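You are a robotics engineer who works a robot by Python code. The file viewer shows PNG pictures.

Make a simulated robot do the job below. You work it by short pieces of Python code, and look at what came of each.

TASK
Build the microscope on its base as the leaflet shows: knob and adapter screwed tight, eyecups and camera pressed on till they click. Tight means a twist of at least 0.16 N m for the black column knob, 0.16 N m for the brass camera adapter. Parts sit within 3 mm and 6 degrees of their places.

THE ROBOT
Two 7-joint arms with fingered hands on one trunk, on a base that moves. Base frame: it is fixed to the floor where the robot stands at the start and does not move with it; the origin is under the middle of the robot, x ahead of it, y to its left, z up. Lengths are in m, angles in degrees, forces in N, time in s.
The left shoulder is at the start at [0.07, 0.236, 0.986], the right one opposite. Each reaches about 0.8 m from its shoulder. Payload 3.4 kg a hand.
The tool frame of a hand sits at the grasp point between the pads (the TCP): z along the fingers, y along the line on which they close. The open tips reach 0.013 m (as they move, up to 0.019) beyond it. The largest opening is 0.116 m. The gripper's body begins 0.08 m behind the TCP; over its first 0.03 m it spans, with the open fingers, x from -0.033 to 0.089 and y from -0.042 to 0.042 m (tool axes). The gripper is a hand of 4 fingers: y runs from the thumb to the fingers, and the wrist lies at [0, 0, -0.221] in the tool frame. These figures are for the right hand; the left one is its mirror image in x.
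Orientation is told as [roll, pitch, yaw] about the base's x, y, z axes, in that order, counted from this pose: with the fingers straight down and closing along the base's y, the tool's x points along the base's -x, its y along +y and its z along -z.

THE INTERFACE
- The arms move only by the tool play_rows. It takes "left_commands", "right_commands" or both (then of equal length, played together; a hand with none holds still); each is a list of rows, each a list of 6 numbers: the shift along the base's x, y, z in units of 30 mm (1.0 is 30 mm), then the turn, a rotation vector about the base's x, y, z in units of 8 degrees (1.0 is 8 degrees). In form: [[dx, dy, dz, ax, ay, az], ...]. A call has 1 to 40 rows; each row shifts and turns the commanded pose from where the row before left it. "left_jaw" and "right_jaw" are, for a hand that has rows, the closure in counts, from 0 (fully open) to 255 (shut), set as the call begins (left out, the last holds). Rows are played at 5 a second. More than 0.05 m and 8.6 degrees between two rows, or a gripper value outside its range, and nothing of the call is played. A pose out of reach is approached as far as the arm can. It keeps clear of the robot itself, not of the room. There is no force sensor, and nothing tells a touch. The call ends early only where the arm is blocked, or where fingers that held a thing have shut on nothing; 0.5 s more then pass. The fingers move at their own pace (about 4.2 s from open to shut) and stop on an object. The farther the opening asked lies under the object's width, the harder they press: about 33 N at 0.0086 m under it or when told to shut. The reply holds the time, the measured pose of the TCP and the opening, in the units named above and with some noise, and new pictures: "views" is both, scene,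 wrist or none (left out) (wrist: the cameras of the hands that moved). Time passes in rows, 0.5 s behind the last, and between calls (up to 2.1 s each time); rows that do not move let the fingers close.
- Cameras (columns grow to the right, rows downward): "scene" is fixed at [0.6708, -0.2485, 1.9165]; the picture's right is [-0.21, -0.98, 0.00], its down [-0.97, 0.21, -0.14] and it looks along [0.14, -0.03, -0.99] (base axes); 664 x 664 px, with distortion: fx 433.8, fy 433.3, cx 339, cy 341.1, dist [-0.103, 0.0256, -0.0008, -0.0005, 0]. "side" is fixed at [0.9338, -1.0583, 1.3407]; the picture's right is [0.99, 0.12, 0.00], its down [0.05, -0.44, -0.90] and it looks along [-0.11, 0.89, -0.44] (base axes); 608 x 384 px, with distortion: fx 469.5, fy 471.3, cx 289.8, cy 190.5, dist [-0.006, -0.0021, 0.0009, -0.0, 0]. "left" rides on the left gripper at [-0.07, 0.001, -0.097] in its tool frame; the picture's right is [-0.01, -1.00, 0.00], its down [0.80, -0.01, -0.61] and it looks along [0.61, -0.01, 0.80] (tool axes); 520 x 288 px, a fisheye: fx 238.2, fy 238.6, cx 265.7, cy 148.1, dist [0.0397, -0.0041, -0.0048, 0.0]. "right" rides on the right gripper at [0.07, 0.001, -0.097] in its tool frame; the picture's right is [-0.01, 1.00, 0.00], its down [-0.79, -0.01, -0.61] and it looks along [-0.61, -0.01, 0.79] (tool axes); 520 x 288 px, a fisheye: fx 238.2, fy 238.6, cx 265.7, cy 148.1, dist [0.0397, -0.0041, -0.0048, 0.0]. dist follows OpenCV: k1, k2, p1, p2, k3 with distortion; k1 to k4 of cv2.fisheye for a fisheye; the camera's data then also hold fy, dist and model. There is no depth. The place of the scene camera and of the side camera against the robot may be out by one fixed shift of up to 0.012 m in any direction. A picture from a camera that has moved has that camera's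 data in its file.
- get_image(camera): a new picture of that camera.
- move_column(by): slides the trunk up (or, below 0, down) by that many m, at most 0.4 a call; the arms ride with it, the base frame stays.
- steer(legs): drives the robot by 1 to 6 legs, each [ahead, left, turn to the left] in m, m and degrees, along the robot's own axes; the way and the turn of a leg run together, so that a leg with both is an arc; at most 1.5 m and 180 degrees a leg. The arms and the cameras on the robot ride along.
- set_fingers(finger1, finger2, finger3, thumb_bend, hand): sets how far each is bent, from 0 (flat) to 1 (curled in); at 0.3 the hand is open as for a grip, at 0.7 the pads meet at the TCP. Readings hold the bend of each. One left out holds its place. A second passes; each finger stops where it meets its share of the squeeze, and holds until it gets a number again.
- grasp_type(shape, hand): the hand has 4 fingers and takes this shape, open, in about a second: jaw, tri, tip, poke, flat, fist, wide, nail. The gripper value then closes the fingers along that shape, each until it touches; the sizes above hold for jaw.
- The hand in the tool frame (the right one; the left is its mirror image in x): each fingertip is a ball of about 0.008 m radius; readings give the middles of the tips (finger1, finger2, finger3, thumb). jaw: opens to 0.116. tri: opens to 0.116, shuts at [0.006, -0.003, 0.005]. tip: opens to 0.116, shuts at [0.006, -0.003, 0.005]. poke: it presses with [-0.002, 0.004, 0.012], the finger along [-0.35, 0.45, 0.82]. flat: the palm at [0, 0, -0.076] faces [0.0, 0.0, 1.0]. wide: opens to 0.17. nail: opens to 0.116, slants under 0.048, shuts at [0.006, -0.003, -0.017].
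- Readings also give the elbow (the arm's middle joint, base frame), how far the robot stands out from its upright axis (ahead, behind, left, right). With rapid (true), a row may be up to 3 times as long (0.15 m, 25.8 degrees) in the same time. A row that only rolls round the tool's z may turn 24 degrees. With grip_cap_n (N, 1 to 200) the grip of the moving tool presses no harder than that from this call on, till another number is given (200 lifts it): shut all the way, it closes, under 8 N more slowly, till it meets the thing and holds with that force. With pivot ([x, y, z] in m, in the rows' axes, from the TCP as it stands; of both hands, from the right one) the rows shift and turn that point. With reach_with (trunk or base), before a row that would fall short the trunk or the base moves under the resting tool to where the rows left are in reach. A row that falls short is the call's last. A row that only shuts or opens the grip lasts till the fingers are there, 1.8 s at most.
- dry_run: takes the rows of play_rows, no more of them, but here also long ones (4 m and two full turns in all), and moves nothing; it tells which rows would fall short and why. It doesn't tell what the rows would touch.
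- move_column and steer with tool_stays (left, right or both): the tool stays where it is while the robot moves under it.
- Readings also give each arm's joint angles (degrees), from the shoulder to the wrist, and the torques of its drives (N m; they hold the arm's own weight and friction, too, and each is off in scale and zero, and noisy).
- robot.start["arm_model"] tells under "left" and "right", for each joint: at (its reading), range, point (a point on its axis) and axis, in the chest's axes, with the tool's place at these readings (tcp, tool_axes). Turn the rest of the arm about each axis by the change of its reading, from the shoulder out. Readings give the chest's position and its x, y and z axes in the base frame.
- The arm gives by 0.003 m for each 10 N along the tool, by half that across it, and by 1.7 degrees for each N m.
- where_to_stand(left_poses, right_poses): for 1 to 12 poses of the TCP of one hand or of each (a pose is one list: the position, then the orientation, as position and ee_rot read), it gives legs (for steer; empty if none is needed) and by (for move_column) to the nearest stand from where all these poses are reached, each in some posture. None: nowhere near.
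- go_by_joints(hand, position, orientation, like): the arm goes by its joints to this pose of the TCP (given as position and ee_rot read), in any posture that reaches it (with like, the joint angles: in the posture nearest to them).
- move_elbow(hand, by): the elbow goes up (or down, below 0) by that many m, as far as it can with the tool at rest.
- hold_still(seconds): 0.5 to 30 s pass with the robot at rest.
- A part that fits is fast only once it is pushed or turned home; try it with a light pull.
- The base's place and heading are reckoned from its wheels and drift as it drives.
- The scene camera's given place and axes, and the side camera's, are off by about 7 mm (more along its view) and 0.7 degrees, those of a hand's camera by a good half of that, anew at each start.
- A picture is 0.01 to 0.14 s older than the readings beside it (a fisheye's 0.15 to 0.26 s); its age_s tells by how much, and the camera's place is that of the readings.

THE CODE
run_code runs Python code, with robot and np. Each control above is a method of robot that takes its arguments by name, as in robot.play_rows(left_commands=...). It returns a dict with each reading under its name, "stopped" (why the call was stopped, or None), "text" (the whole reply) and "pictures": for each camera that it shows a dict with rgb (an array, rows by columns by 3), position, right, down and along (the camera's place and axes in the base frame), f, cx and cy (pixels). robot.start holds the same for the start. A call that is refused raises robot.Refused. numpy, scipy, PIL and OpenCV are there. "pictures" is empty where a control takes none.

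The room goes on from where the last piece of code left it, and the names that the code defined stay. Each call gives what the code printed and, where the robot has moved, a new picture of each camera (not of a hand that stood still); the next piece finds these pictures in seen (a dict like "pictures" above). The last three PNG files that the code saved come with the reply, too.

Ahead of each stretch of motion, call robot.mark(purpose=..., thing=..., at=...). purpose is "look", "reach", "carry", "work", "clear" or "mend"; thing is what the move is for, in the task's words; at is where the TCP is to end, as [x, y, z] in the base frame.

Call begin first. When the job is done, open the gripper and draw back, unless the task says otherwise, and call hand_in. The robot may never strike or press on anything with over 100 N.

Request:
begin()

```text
The code runs in /workdir/runs/start0.
t: 0.0
left_position: [0.4625, 0.0918, 1.1331]
left_ee_rot: [0.0, 0.0, 0.0]
left_width: 0.116
left_shape: jaw
left_bend: [0.3, 0.3, 0.3, 0.3]
left_fingertips: [[-0.0185, 0.066, 0.0049], [0.0191, 0.0656, 0.0052], [0.0188, -0.0664, 0.0053], [-0.0193, -0.0662, 0.0051]]
left_joint angles: [146.2, 4.6, -122.5, 44.1, -34.0, 115.1, -54.4]
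left_joint torques: [10.57, 1.54, 1.71, -3.62, 0.05, -0.03, 0.02]
left_elbow: [0.2373, 0.2317, 1.2066]
right_position: [0.3473, -0.219, 1.1421]
right_ee_rot: [0.1, 0.1, 0.0]
right_width: 0.116
right_shape: jaw
right_bend: [0.3, 0.3, 0.3, 0.3]
right_fingertips: [[0.0186, 0.0656, 0.005], [-0.019, 0.0665, 0.0054], [-0.0192, -0.0654, 0.0049], [0.0191, -0.0662, 0.0047]]
right_joint angles: [-7.6, 146.6, 47.1, 84.1, -30.7, 113.1, 126.9]
right_joint torques: [6.22, 3.03, 2.82, -3.63, 0.01, 0.03, 0.01]
right_elbow: [0.1176, -0.3682, 1.2193]
trunk travel left (down, up): [-0.493, 0.447]
robot x, y, heading: [-0.0006, -0.0015, -0.0]
stands out: [0.558, 0.263, 0.311, 0.448]
chest position: [0.0022, 0.0001, 0.9874]
chest axes: [[1.0, 0.0, -0.0022], [0.0, 1.0, 0.0006], [0.0022, -0.0006, 1.0]]
at 0 s; pictures: scene, right, left, side
```

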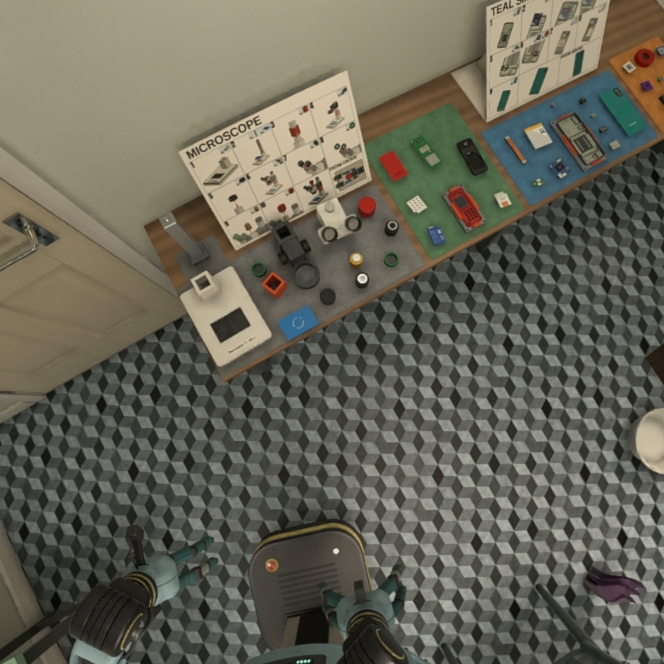

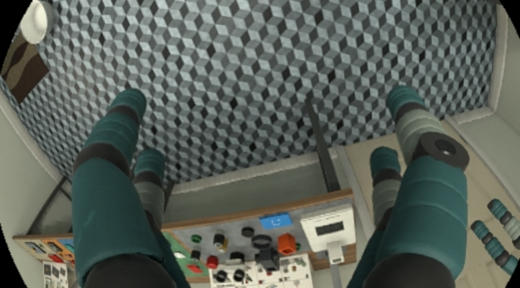

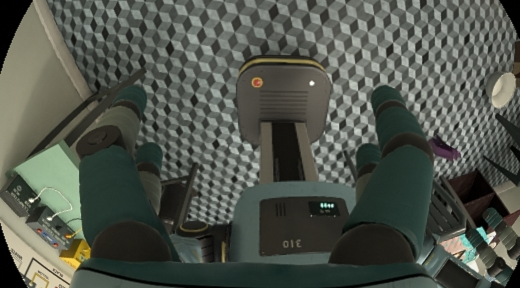

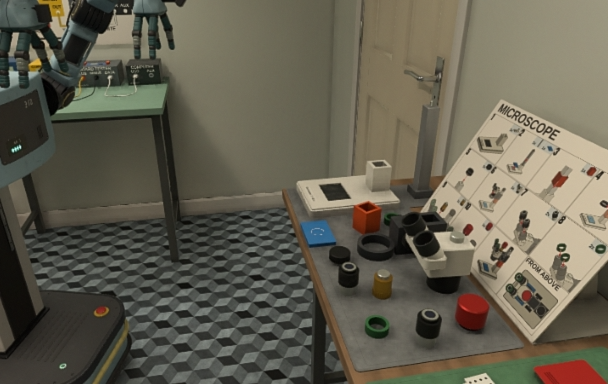

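```python
import cv2, json
from PIL import Image
st=robot.start
print(st.keys())
for k,p in st['pictures'].items():
    print(k,{a:(b if a!='rgb' else b.shape) for a,b in p.items()})
def crop(rgb,x0,y0,x1,y1,s,name):
    im=Image.fromarray(rgb[y0:y1,x0:x1]).resize((int((x1-x0)*s),int((y1-y0)*s)),Image.LANCZOS)
    im.save(name)
crop(st['pictures']['scene']['rgb'],150,60,420,390,4,'a.png')
crop(st['pictures']['side']['rgb'],410,90,608,350,5,'b.png')
crop(st['pictures']['side']['rgb'],280,90,520,360,5,'c.png')
print(st['arm_model'])
```

```text
dict_keys(['stopped', 'text', 't', 'left_position', 'left_ee_rot', 'left_width', 'left_shape', 'left_bend', 'left_fingertips', 'left_joint angles', 'left_joint torques', 'left_elbow', 'right_position', 'right_ee_rot', 'right_width', 'right_shape', 'right_bend', 'right_fingertips', 'right_joint angles', 'right_joint torques', 'right_elbow', 'trunk travel left (down, up)', 'robot x, y, heading', 'stands out', 'chest position', 'chest axes', 'pictures', 'arm_model'])
scene {'position': array([ 0.6708, -0.2485,  1.9165]), 'right': array([-0.2131, -0.977 ,  0.    ]), 'down': array([-0.9673,  0.211 , -0.1406]), 'along': array([ 0.1373, -0.0299, -0.9901]), 'f': 433.8, 'cx': 339.0, 'cy': 341.1, 'fy': 433.3, 'dist': array([-0.103 ,  0.0256, -0.0008, -0.0005,  0.    ]), 'model': 'radial', 'age_s': 0.034, 'rgb': (664, 664, 3)}
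right {'position': array([ 0.2781, -0.2193,  1.2384]), 'right': array([9.1e-03, 1.0e+00, 6.0e-04]), 'down': array([ 0.7952, -0.0076,  0.6064]), 'along': array([ 0.6063, -0.005 , -0.7952]), 'f': 238.2, 'cx': 265.7, 'cy': 148.1, 'fy': 238.6, 'dist': array([ 0.0397, -0.0041, -0.0048,  0.    ]), 'model': 'fisheye', 'age_s': 0.245, 'rgb': (288, 520, 3)}
left {'position': array([0.5335, 0.0924, 1.2308]), 'right': array([ 9.8e-03, -1.0e+00,  1.0e-04]), 'down': array([-0.7944, -0.0077,  0.6074]), 'along': array([-0.6074, -0.0061, -0.7944]), 'f': 238.2, 'cx': 265.7, 'cy': 148.1, 'fy': 238.6, 'dist': array([ 0.0397, -0.0041, -0.0048,  0.    ]), 'model': 'fisheye', 'age_s': 0.181, 'rgb': (288, 520, 3)}
side {'position': array([ 0.9338, -1.0583,  1.3407]), 'right': array([0.9925, 0.1218, 0.    ]), 'down': array([ 0.0541, -0.4405, -0.8961]), 'along': array([-0.1092,  0.8895, -0.4438]), 'f': 469.5, 'cx': 289.8, 'cy': 190.5, 'fy': 471.3, 'dist': array([-0.006 , -0.0021,  0.0009, -0.    ,  0.    ]), 'model': 'radial', 'age_s': 0.037, 'rgb': (384, 608, 3)}
{'left': {'at': [146.17, 4.61, -122.48, 44.07, -34.03, 115.1, -54.35], 'range': [[-66.0, 170.0], [-23.0, 147.0], [-147.0, 147.0], [2.0, 144.0], [-164.0, 164.0], [-115.0, 115.0], [-172.0, 172.0]], 'point': [[0.0679, 0.1698, 0.0001], [0.0679, 0.2367, 0.0001], [0.1132, 0.2434, 0.0681], [0.233, 0.2347, 0.22], [0.3054, 0.2025, 0.283], [0.4569, 0.0938, 0.3714], [0.4572, 0.0937, 0.3164]], 'axis': [[0.0, -1.0, 0.0006], [-0.8319, 0.0004, 0.5549], [-0.5531, -0.081, -0.8292], [0.6778, 0.5349, -0.5044], [-0.7343, 0.5268, -0.4282], [0.5823, 0.813, 0.0016], [-0.0045, 0.0013, 1.0]], 'slides': [False, False, False, False, False, False, False], 'tcp': [0.4579, 0.0935, 0.15], 'tool_axes': [[-1.0, -0.0006, -0.0045], [-0.0006, 1.0, -0.0013], [0.0045, -0.0013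, -1.0]]}, 'right': {'at': [-7.57, 146.57, 47.14, 84.1, -30.67, 113.09, 126.89], 'range': [[-66.0, 170.0], [-23.0, 147.0], [-147.0, 147.0], [2.0, 144.0], [-164.0, 164.0], [-115.0, 115.0], [-172.0, 172.0]], 'point': [[0.0679, -0.1686, 0.0003], [0.0679, -0.2355, 0.0004], [0.0767, -0.2806, 0.0683], [0.1183, -0.3684, 0.2358], [0.1905, -0.3323, 0.2969], [0.342, -0.2184, 0.3785], [0.3422, -0.2184, 0.3235]], 'axis': [[0.0, -1.0, 0.0006], [-0.9916, 0.0001, 0.1295], [0.1081, -0.5504, 0.8279], [-0.6783, 0.568, 0.4661], [0.734, 0.5521, 0.3954], [-0.6002, 0.7999, -0.0027], [0.0045, 0.0, -1.0]], 'slides': [False, False, False, False, False, False, False], 'tcp': [0.343, -0.2184, 0.157], 'tool_axes': [[-1.0, 0.0002, -0.0045], [0.0002, 1.0, 0.0], [0.0045, 0.0, -1.0]]}}
at 0 s; pictures: a.png, b.png, c.png
```

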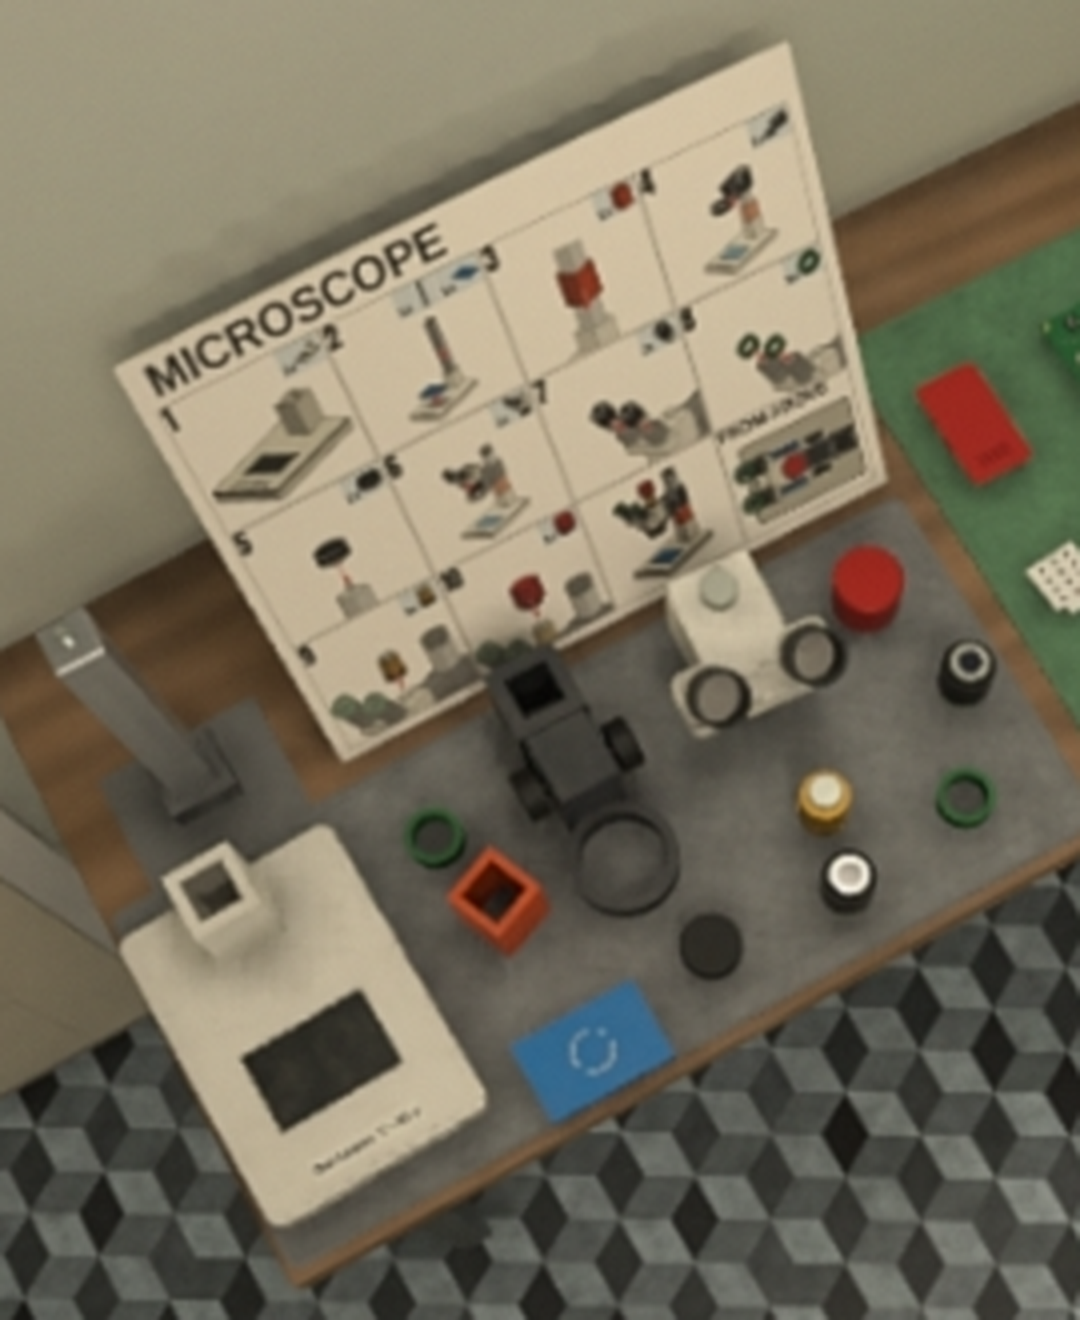

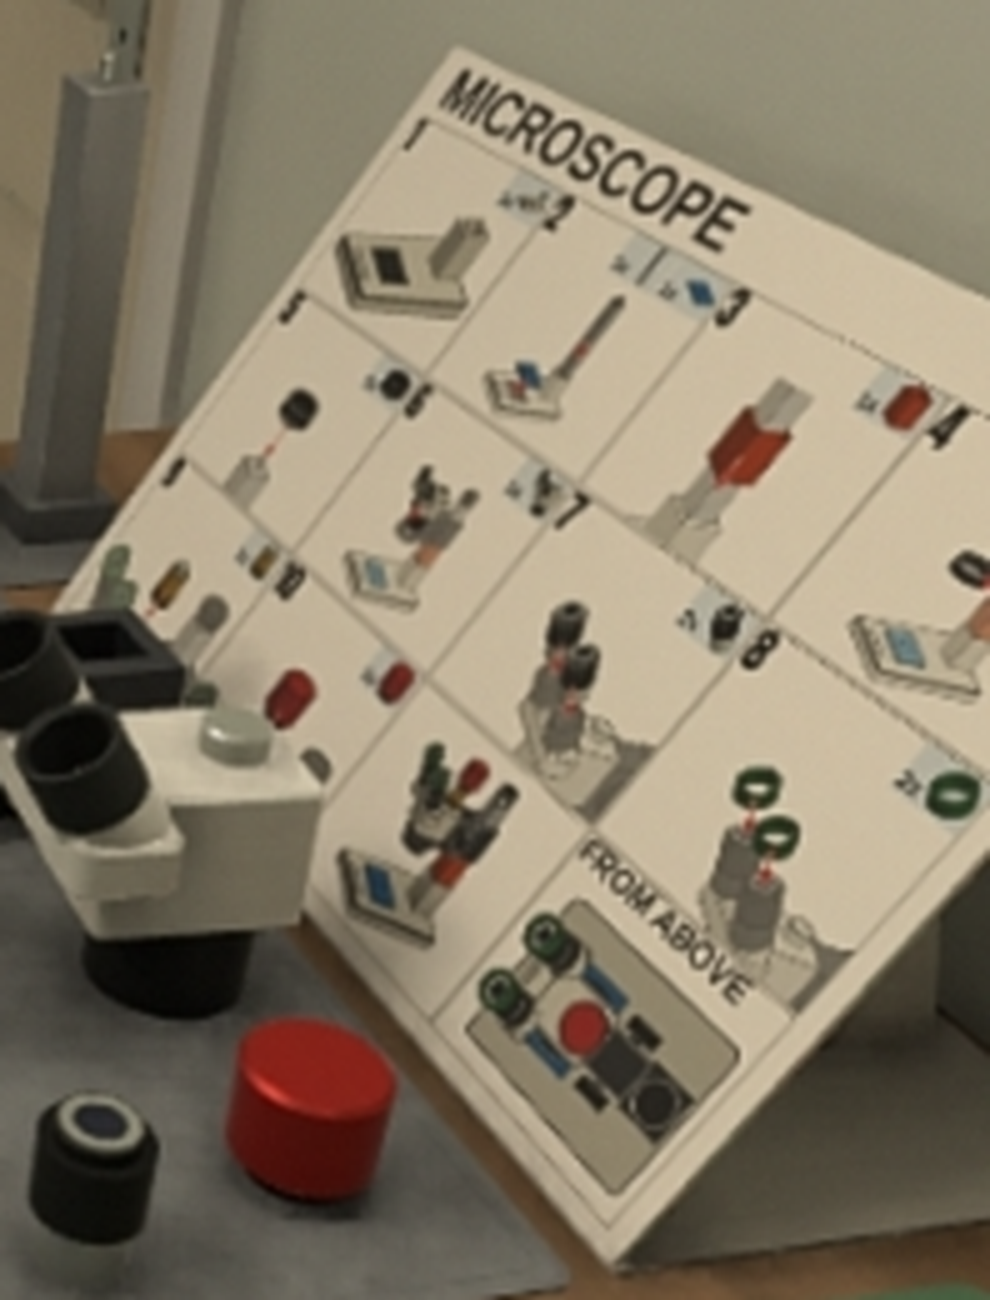

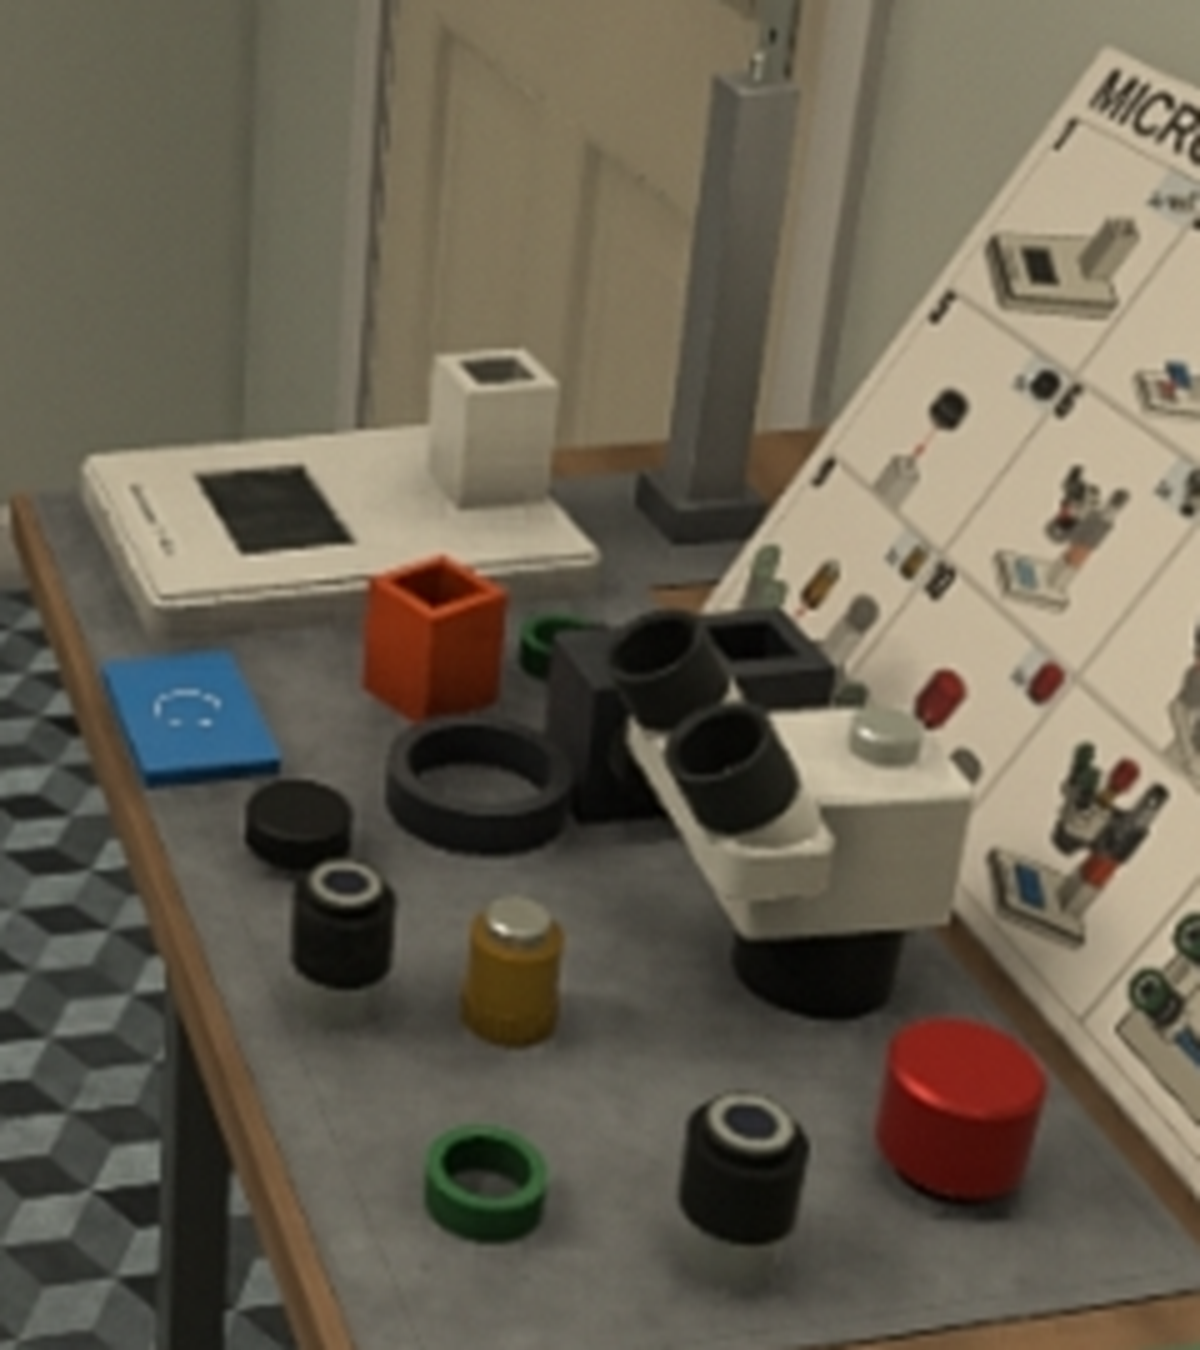

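```python
import time
def getpic(cam):
    r=robot.get_image(camera=cam)
    return r['pictures'][cam], r
def avgpic(cam,n=8):
    ps=[]
    for i in range(n):
        p,r=getpic(cam); ps.append(p)
    q=dict(ps[-1])
    q['rgbf']=np.mean([p['rgb'].astype(float) for p in ps],0)
    q['rgb']=np.clip(q['rgbf']+.5,0,255).astype(np.uint8)
    for k in ['position','right','down','along']:
        q[k]=np.mean([p[k] for p in ps],0)
    q['r']=r
    return q
t0=time.time()
S0=avgpic('scene',12); D0=avgpic('side',12)
print(time.time()-t0, S0['r'].keys(), S0['r']['text'])
def Rcam(p):
    M=np.stack([p['right'],p['down'],p['along']],1)
    u,s,vt=np.linalg.svd(M); return u@vt
def Kof(p): return np.array([[p['f'],0,p['cx']],[0,p['fy'],p['cy']],[0,0,1.]])
def ray(p,uv):
    uv=np.array(uv,float).reshape(-1,1,2)
    if p['model']=='fisheye':
        xd=(uv[:,0,0]-p['cx'])/p['f']; yd=(uv[:,0,1]-p['cy'])/p['fy']
        rd=np.hypot(xd,yd); th=rd.copy(); k=p['dist']
        for i in range(30):
            th=rd/(1+k[0]*th**2+k[1]*th**4+k[2]*th**6+k[3]*th**8)
        s=np.sin(th)/np.maximum(rd,1e-9)
        d=np.stack([xd*s,yd*s,np.cos(th)],1)
    else:
        n=cv2.undistortPointsIter(uv,Kof(p),np.array(p['dist'],float),None,None,(cv2.TERM_CRITERIA_COUNT|cv2.TERM_CRITERIA_EPS,50,1e-9)).reshape(-1,2)
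        d=np.c_[n,np.ones(len(n))]
    d=d@Rcam(p).T
    d/=np.linalg.norm(d,axis=1,keepdims=True)
    return d if len(d)>1 else d[0]
def proj(p,X):
    X=np.array(X,float).reshape(-1,3)
    c=(X-p['position'])@Rcam(p)
    k=p['dist']
    if p['model']=='fisheye':
        r=np.hypot(c[:,0],c[:,1]); th=np.arctan2(r,c[:,2])
        td=th*(1+k[0]*th**2+k[1]*th**4+k[2]*th**6+k[3]*th**8)
        x=c[:,0]/np.maximum(r,1e-9)*td; y=c[:,1]/np.maximum(r,1e-9)*td
    else:
        a=c[:,0]/c[:,2]; b=c[:,1]/c[:,2]; r2=a*a+b*b
        g=1+k[0]*r2+k[1]*r2*r2+k[4]*r2**3
        x=a*g+2*k[2]*a*b+k[3]*(r2+2*a*a); y=b*g+k[2]*(r2+2*b*b)+2*k[3]*a*b
    o=np.stack([x*p['f']+p['cx'],y*p['fy']+p['cy']],1)
    return o if len(o)>1 else o[0]
def onz(p,uv,z):
    d=ray(p,uv); 
    if d.ndim==1: return p['position']+d*(z-p['position'][2])/d[2]
    return p['position']+d*((z-p['position'][2])/d[:,2])[:,None]
def tri(*obs):
    A=np.zeros((3,3)); b=np.zeros(3)
    for p,uv in obs:
        d=ray(p,uv); M=np.eye(3)-np.outer(d,d); A+=M; b+=M@p['position']
    X=np.linalg.solve(A,b)
    e=[np.linalg.norm(np.cross(X-p['position'],ray(p,uv))) for p,uv in obs]
    return X,e
from PIL import ImageDraw
def zoom(p,x0,y0,x1,y1,s,name,grid=10,gamma=1.0,pts=None,lines=None):
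    rgb=p.get('rgbf',p['rgb']).astype(np.float32)
    x0,y0,x1,y1=int(x0),int(y0),int(x1),int(y1)
    W=int((x1-x0)*s);H=int((y1-y0)*s)
    # output px X ->  u = x0 + X/s
    M=np.array([[1/s,0,x0],[0,1/s,y0]],float)
    o=cv2.warpAffine(rgb,M,(W,H),flags=cv2.INTER_CUBIC|cv2.WARP_INVERSE_MAP)
    o=255*(np.clip(o,0,255)/255)**gamma
    im=Image.fromarray(o.astype(np.uint8)); d=ImageDraw.Draw(im)
    if grid:
        for u in range((x0//grid+1)*grid,x1,grid):
            X=(u-x0)*s; d.line([(X,0),(X,8)],fill=(255,255,0)); d.text((X+2,8),str(u),fill=(255,255,0))
        for v in range((y0//grid+1)*grid,y1,grid):
            Y=(v-y0)*s; d.line([(0,Y),(8,Y)],fill=(255,255,0)); d.text((10,Y-4),str(v),fill=(255,255,0))
    if pts is not None:
        for u,v in np.array(pts).reshape(-1,2):
            X=(u-x0)*s;Y=(v-y0)*s; d.ellipse([X-2,Y-2,X+2,Y+2],fill=(255,0,255))
    if lines is not None:
        for L in lines:
            L=np.array(L); d.line([((u-x0)*s,(v-y0)*s) for u,v in L],fill=(0,255,255))
    im.save(name)
np.set_printoptions(precision=4,suppress=True,linewidth=150)
def rect(p,quad,name,W=1500,H=1200):
    M=cv2.getPerspectiveTransform(np.float32(quad),np.float32([[0,0],[W,0],[W,H],[0,H]]))
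    o=cv2.warpPerspective(p['rgbf'].astype(np.float32),M,(W,H),flags=cv2.INTER_CUBIC)
    Image.fromarray(np.clip(o,0,255).astype(np.uint8)).save(name)
rect(S0,[(178.3,151),(346.5,70),(371.5,180),(235.5,250)],'a.png')
zoom(S0,150,195,300,385,7,'b.png',gamma=.7)
zoom(S0,260,180,420,345,7,'c.png',gamma=.7)
```

```text
13.407203435897827 dict_keys(['stopped', 'text', 'taken', 'pictures']) taken
at 0 s; pictures: a.png, b.png, c.png
```

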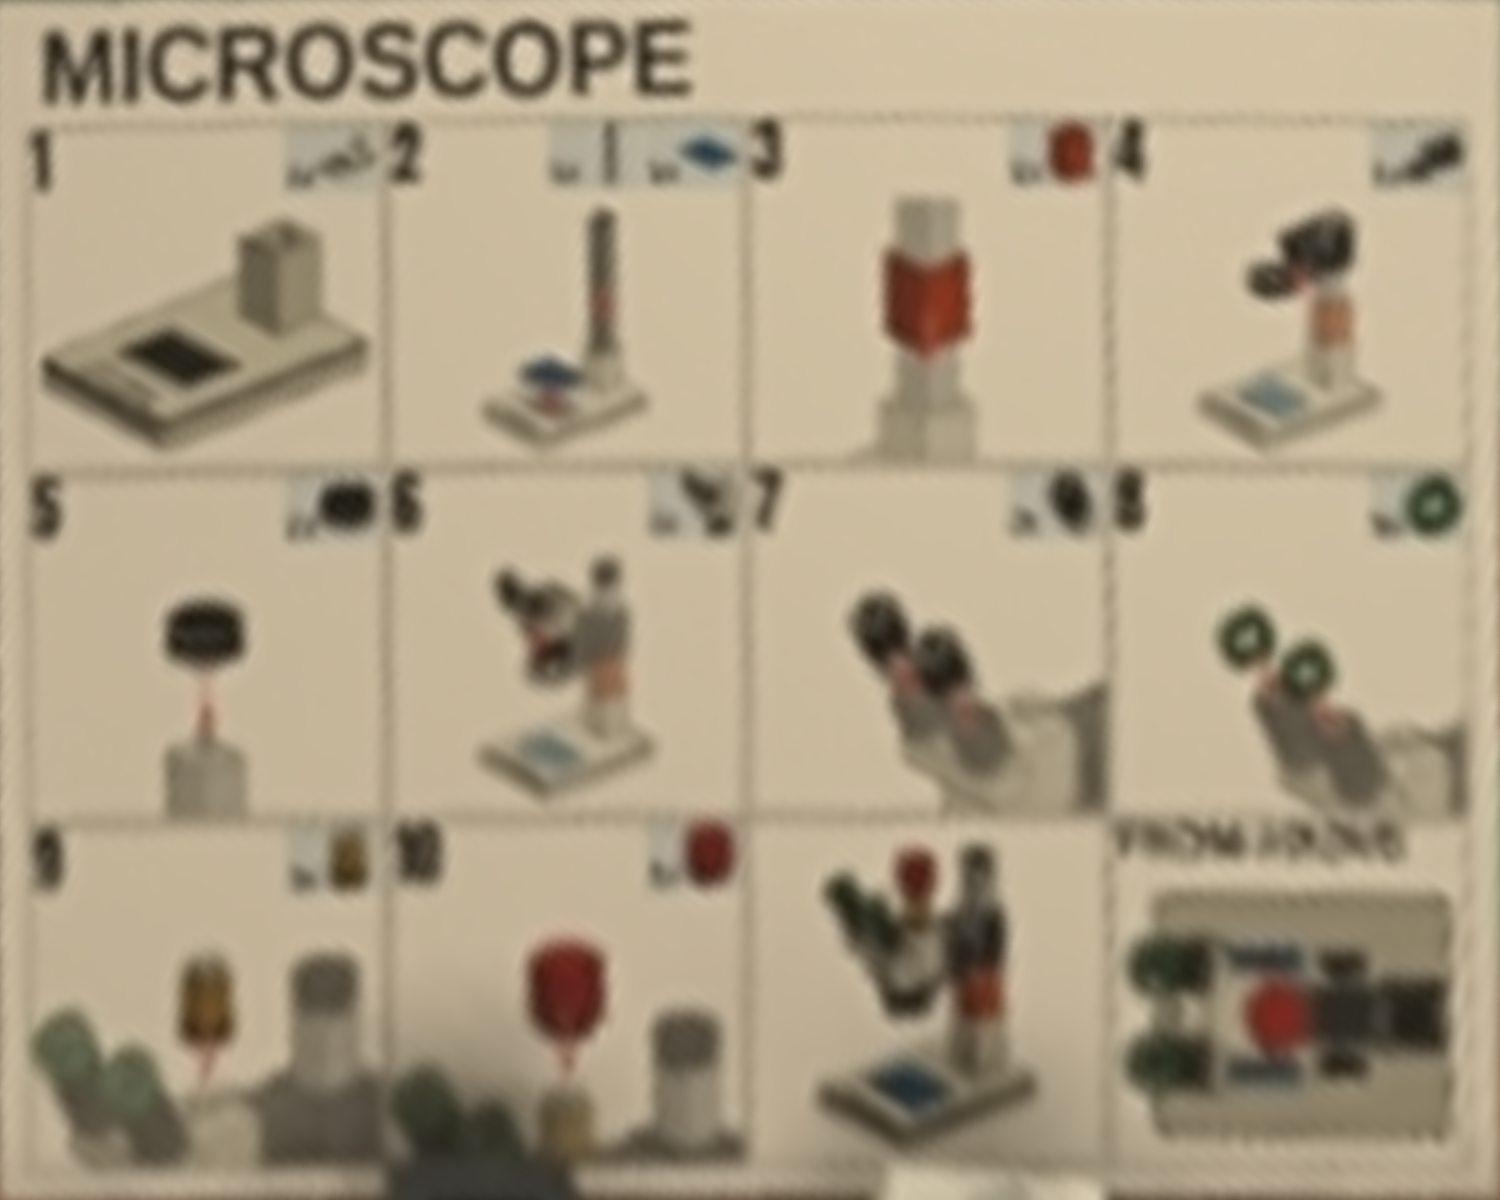

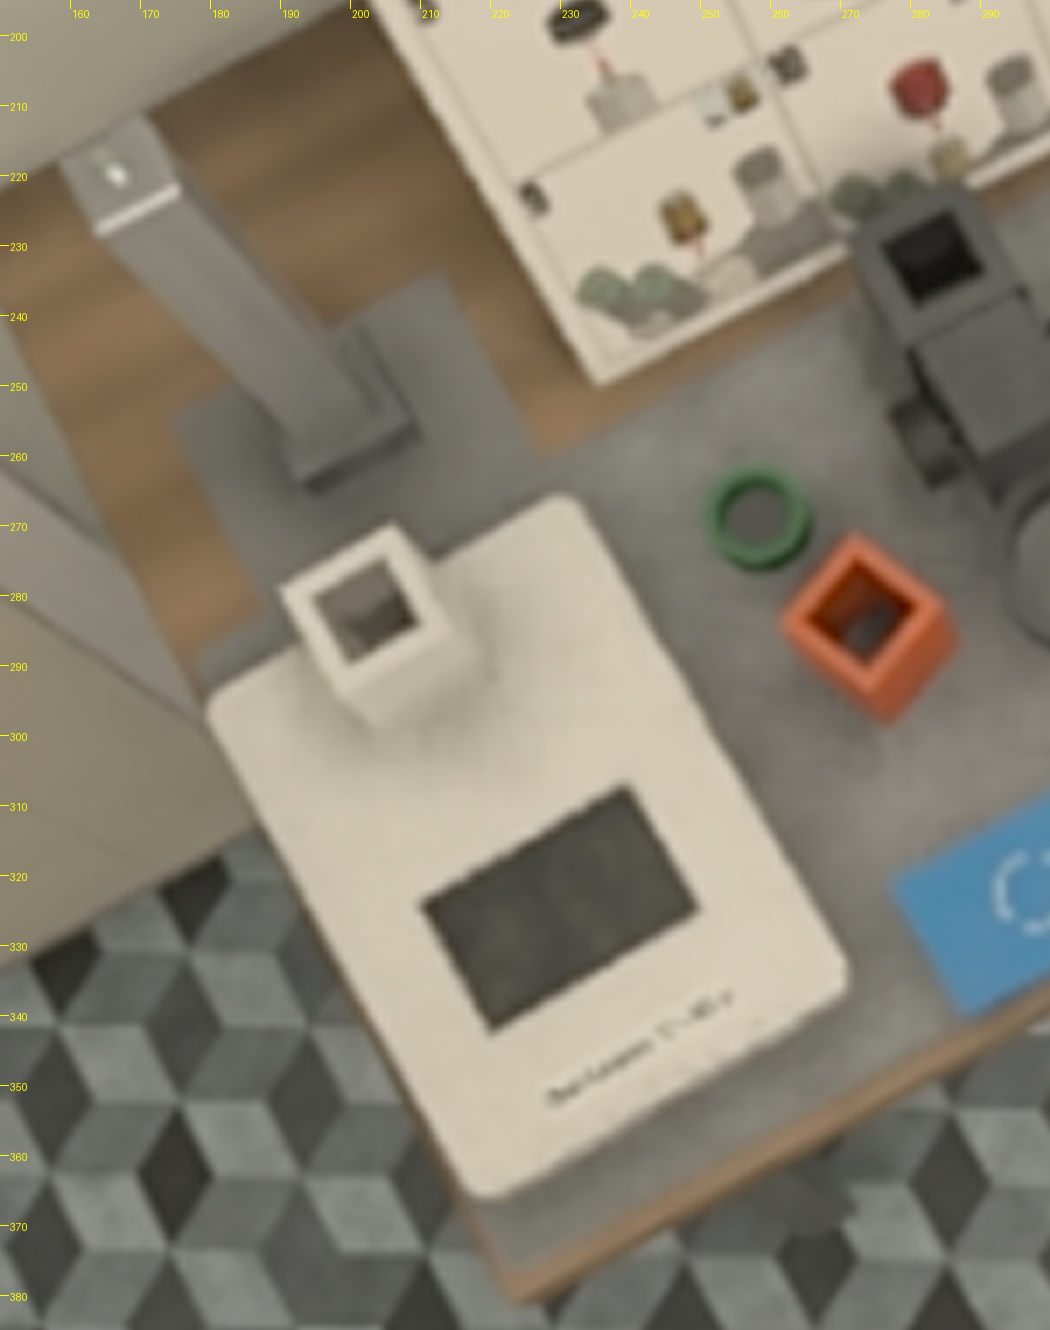

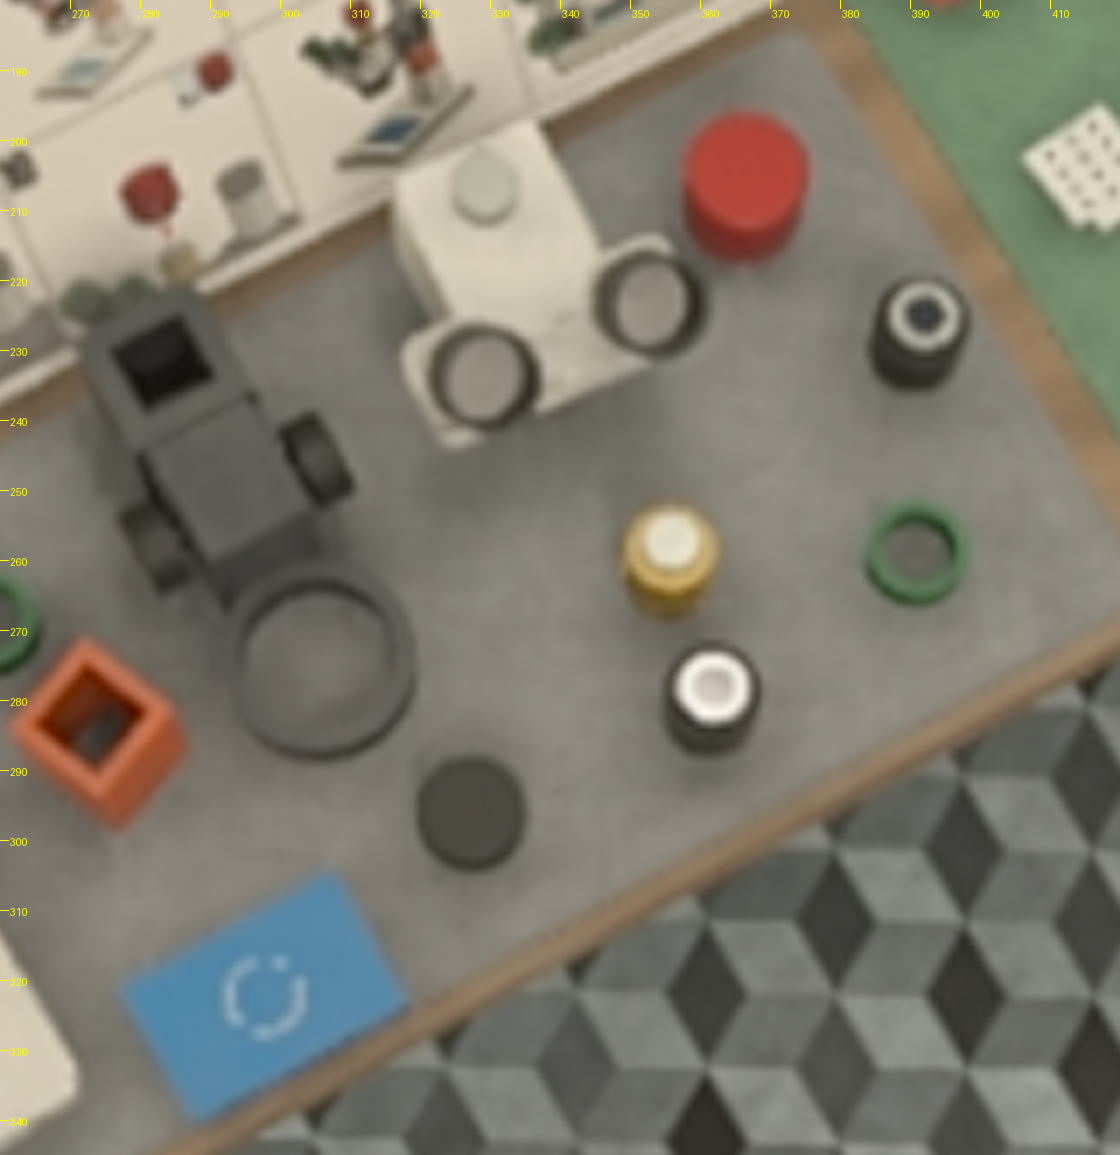

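```python
zoom(D0,280,150,450,260,8,'a.png',gamma=.7)
zoom(D0,320,195,500,350,7,'b.png',gamma=.6)
zoom(D0,395,90,455,205,10,'c.png',gamma=.7)
```

```text
at 0 s; pictures: a.png, b.png, c.png
```

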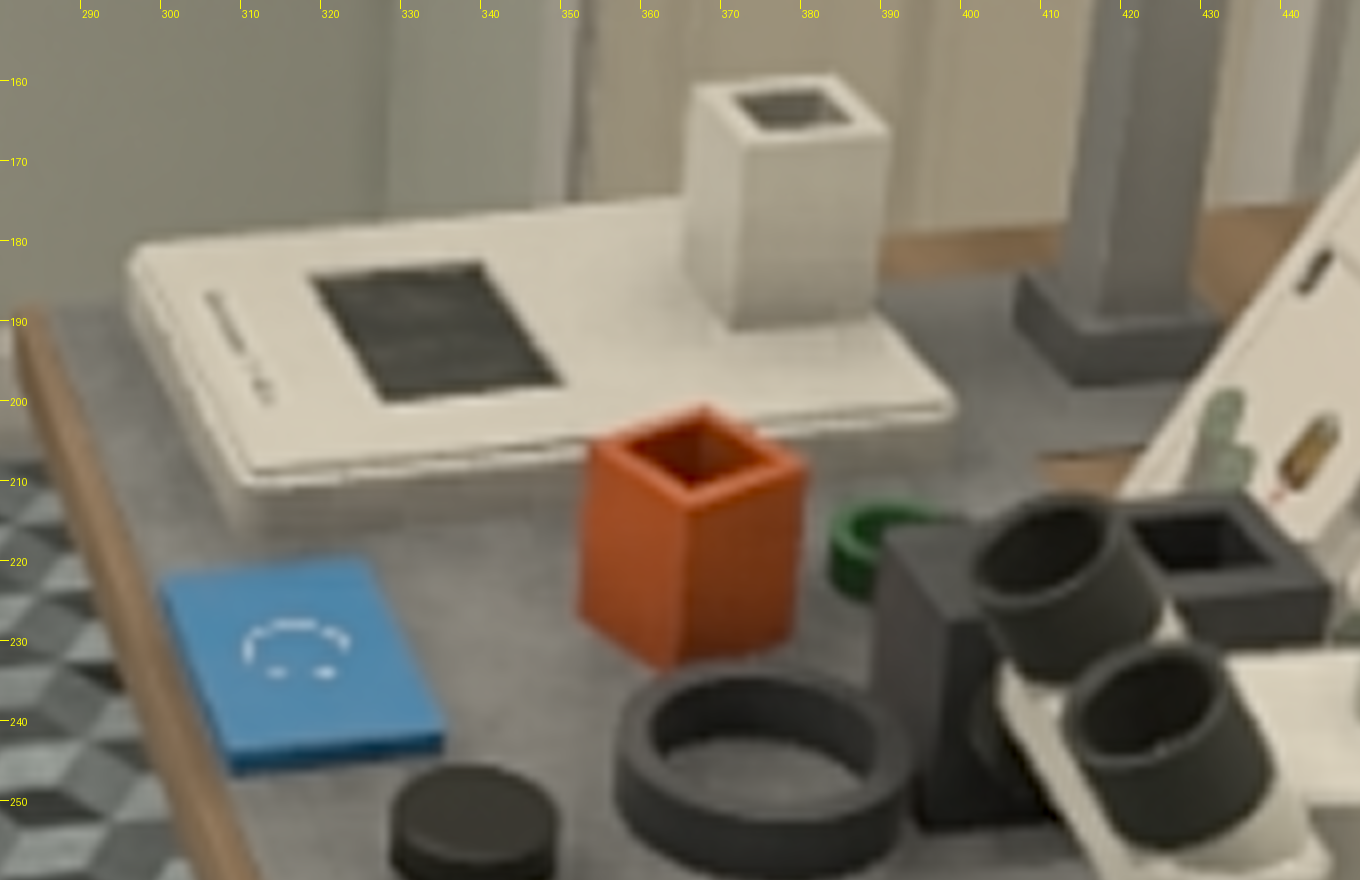

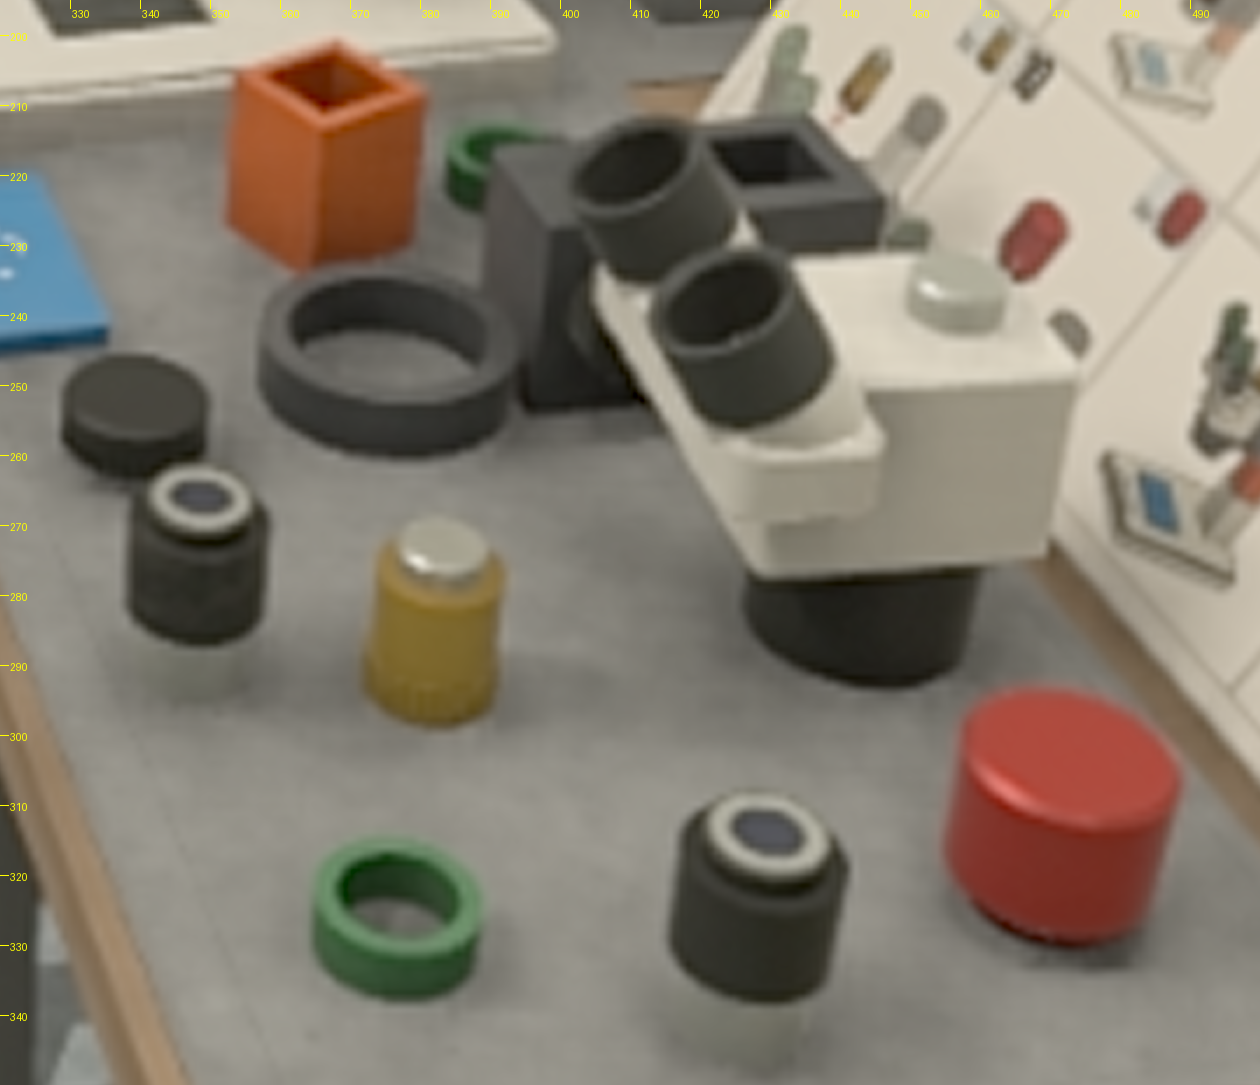

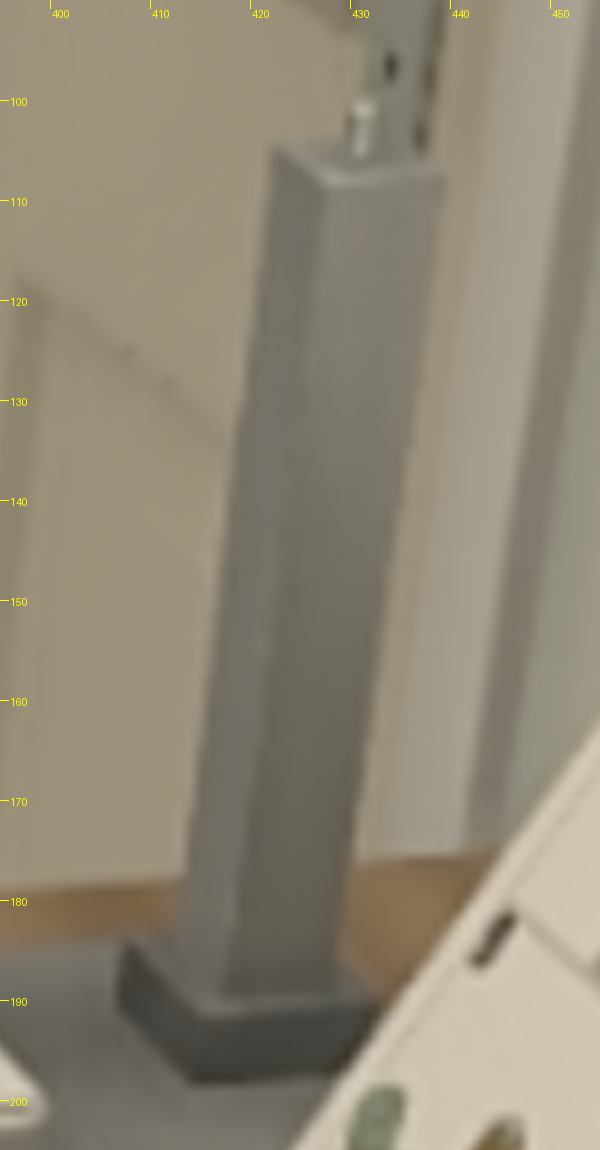

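```python
sb=lambda X,Y:(150+X/7,195+Y/7)
sc=lambda X,Y:(260+X/7,180+Y/7)
da=lambda X,Y:(280+X/8,150+Y/8)
db=lambda X,Y:(320+X/7,195+Y/7)
dc=lambda X,Y:(395+X/10,90+Y/10)
P0={
'rec_LB':(sb(420,905),da(483,262)),'rec_RB':(sb(627,783),da(567,384)),'rec_RF':(sb(701,909),da(384,403)),'rec_LF':(sb(493,1035),da(311,276)),
'soc_LB':(sb(313,598),da(822,89)),'soc_RB':(sb(385,557),da(853,127)),'soc_RF':(sb(420,622),da(762,131)),'soc_LF':(sb(348,665),da(733,94)),
'pl_LB':(sc(120,990),da(362,558)),'pl_RB':(sc(332,870),da(445,730)),'pl_RF':(sc(410,1000),da(230,758)),'pl_LF':(sc(197,1122),da(160,578)),
'col_LF':(sb(97,232),dc(275,150)),'col_RF':(sb(180,188),dc(325,182)),'col_RB':(sb(143,112),dc(445,172)),
'stud':(sb(103,160),dc(366,104)),
'or_B':(sc(88,640),da(808,458)),'or_L':(sc(12,727),da(705,405)),'or_F':(sc(100,795),da(590,445)),'or_R':(sc(175,708),da(688,503)),
'knob':(sc(472,811),db(136,390)),
'ep1':(sc(714,686),db(201,497)),'ep2':(sc(924,314),db(769,833)),
'adp':(sc(672,540),db(444,547)),
'cup1':(sc(918,550),db(398,890)),'cup2':(sb(757,517),da(895,533)),
'cam':(sc(746,172),db(1070,755)),
'port':(sc(484,182),db(959,280)),
'tubeL':(sc(484,377),db(636,168)),'tubeR':(sc(650,304),db(722,304)),
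'ring':(sc(318,660),db(390,335)),
'armhole':(sc(162,363),db(760,158)),
'tab_corner':(sb(513,1303),da(15,303)),
'leafTL':((178.3,151),(501,99.3)),'leafBR':((371.5,180),(532,344)),
}
for k,(a,b) in P0.items():
    X,e=tri((S0,a),(D0,b)); print(k,X,np.round(e,4))
```

```text
rec_LB [0.9326 0.0331 0.8269] [0.0027 0.0027]
rec_RB [ 0.9602 -0.0506  0.828 ] [0.0033 0.0033]
rec_RF [ 0.9073 -0.069   0.8278] [0.004 0.004]
rec_LF [0.879  0.0147 0.8276] [0.0028 0.0028]
soc_LB [1.034  0.0358 0.8908] [0.0027 0.0027]
soc_RB [1.0424 0.0081 0.8906] [0.0034 0.0034]
soc_RF [ 1.0153 -0.0007  0.8917] [0.0039 0.0039]
soc_LF [1.0067 0.0272 0.8913] [0.003 0.003]
pl_LB [ 0.9046 -0.137   0.8138] [0.0036 0.0036]
pl_RB [ 0.9316 -0.2229  0.8136] [0.0043 0.0043]
pl_RF [ 0.8773 -0.2413  0.8125] [0.0045 0.0045]
pl_LF [ 0.8497 -0.1554  0.814 ] [0.0039 0.0039]
col_LF [1.1148 0.0452 1.0334] [0.0035 0.0035]
col_RF [1.1224 0.0169 1.0344] [0.0036 0.0036]
col_RB [1.1501 0.0246 1.0355] [0.0035 0.0035]
stud [1.1317 0.0356 1.0473] [0.0027 0.0027]
or_B [ 1.0229 -0.1549  0.8631] [0.0031 0.0031]
or_L [ 0.9972 -0.1219  0.8604] [0.0037 0.0037]
or_F [ 0.9657 -0.1482  0.8598] [0.0038 0.0038]
or_R [ 0.9911 -0.1807  0.8616] [0.0037 0.0037]
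knob [ 0.9397 -0.278   0.827 ] [0.0037 0.0037]
ep1 [ 0.9577 -0.3719  0.859 ] [0.0044 0.0044]
ep2 [ 1.0812 -0.4792  0.8574] [0.004 0.004]
adp [ 1.0184 -0.3702  0.848 ] [0.0041 0.0041]
cup1 [ 1.0051 -0.4634  0.8189] [0.0037 0.0037]
cup2 [ 1.0527 -0.1151  0.8199] [0.0031 0.0031]
cam [ 1.1565 -0.4295  0.8451] [0.003 0.003]
port [ 1.1422 -0.3272  0.909 ] [0.004 0.004]
tubeL [ 1.0632 -0.311   0.9263] [0.0043 0.0043]
tubeR [ 1.0772 -0.3725  0.9254] [0.0047 0.0047]
ring [ 1.0111 -0.2338  0.8224] [0.0024 0.0024]
armhole [ 1.1161 -0.2014  0.871 ] [0.0042 0.0042]
tab_corner [0.783  0.0303 0.8048] [0.0036 0.0036]
leafTL [ 1.2664 -0.0221  1.0709] [0.0033 0.0033]
leafBR [ 1.2447 -0.4665  0.8034] [0.0028 0.0028]
at 0 s; pictures: none, as the robot has not moved
```

```python
TH=np.radians(18.3); U=np.array([np.cos(TH),np.sin(TH),0]); V=np.array([-np.sin(TH),np.cos(TH),0]); Z=np.array([0,0,1.])
O=np.array([0.783,0.030,0])
def uvz(X): X=np.array(X)-O; return np.array([X@U,X@V,X@Z]).T
def W(u,v,z): return O+u*U+v*V+z*Z
R0=avgpic('right',6); L0=avgpic('left',6)
zoom(S0,200,480,440,664,5,'a.png',gamma=.7,grid=20)
zoom(R0,140,70,400,288,5,'b.png',gamma=.7,grid=20)
zoom(D0,0,0,608,384,2.4,'c.png',gamma=.7,grid=20)
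print(uvz(onz(S0,(268,367),0)), uvz(onz(R0,(308,99),0)))
for z in [.1,.2,.3]: print(onz(S0,[(305,521),(250,570),(367,550)],z))
print(uvz(onz(S0,[(50,393),(180,318),(0,530),(50,650),(632,440),(600,580),(540,586)],0)))
```

```text
[ 0.1006 -0.0373  0.    ] [ 0.079  -0.0369  0.    ]
[[ 0.2292 -0.0108  0.1   ]
 [ 0.0813  0.2496  0.1   ]
 [ 0.0617 -0.232   0.1   ]]
[[ 0.2535 -0.0239  0.2   ]
 [ 0.1138  0.2221  0.2   ]
 [ 0.0953 -0.2329  0.2   ]]
[[ 0.2779 -0.037   0.3   ]
 [ 0.1462  0.1947  0.3   ]
 [ 0.1288 -0.2338  0.3   ]]
[[ 0.5072  0.8965  0.    ]
 [ 0.5006  0.2019  0.    ]
 [ 0.0754  1.3889  0.    ]
 [-0.496   1.4218  0.    ]
 [-1.0305 -1.2829 -0.    ]
 [-1.4623 -0.8154  0.    ]
 [-1.3323 -0.5717  0.    ]]
at 0 s; pictures: a.png, b.png, c.png
```

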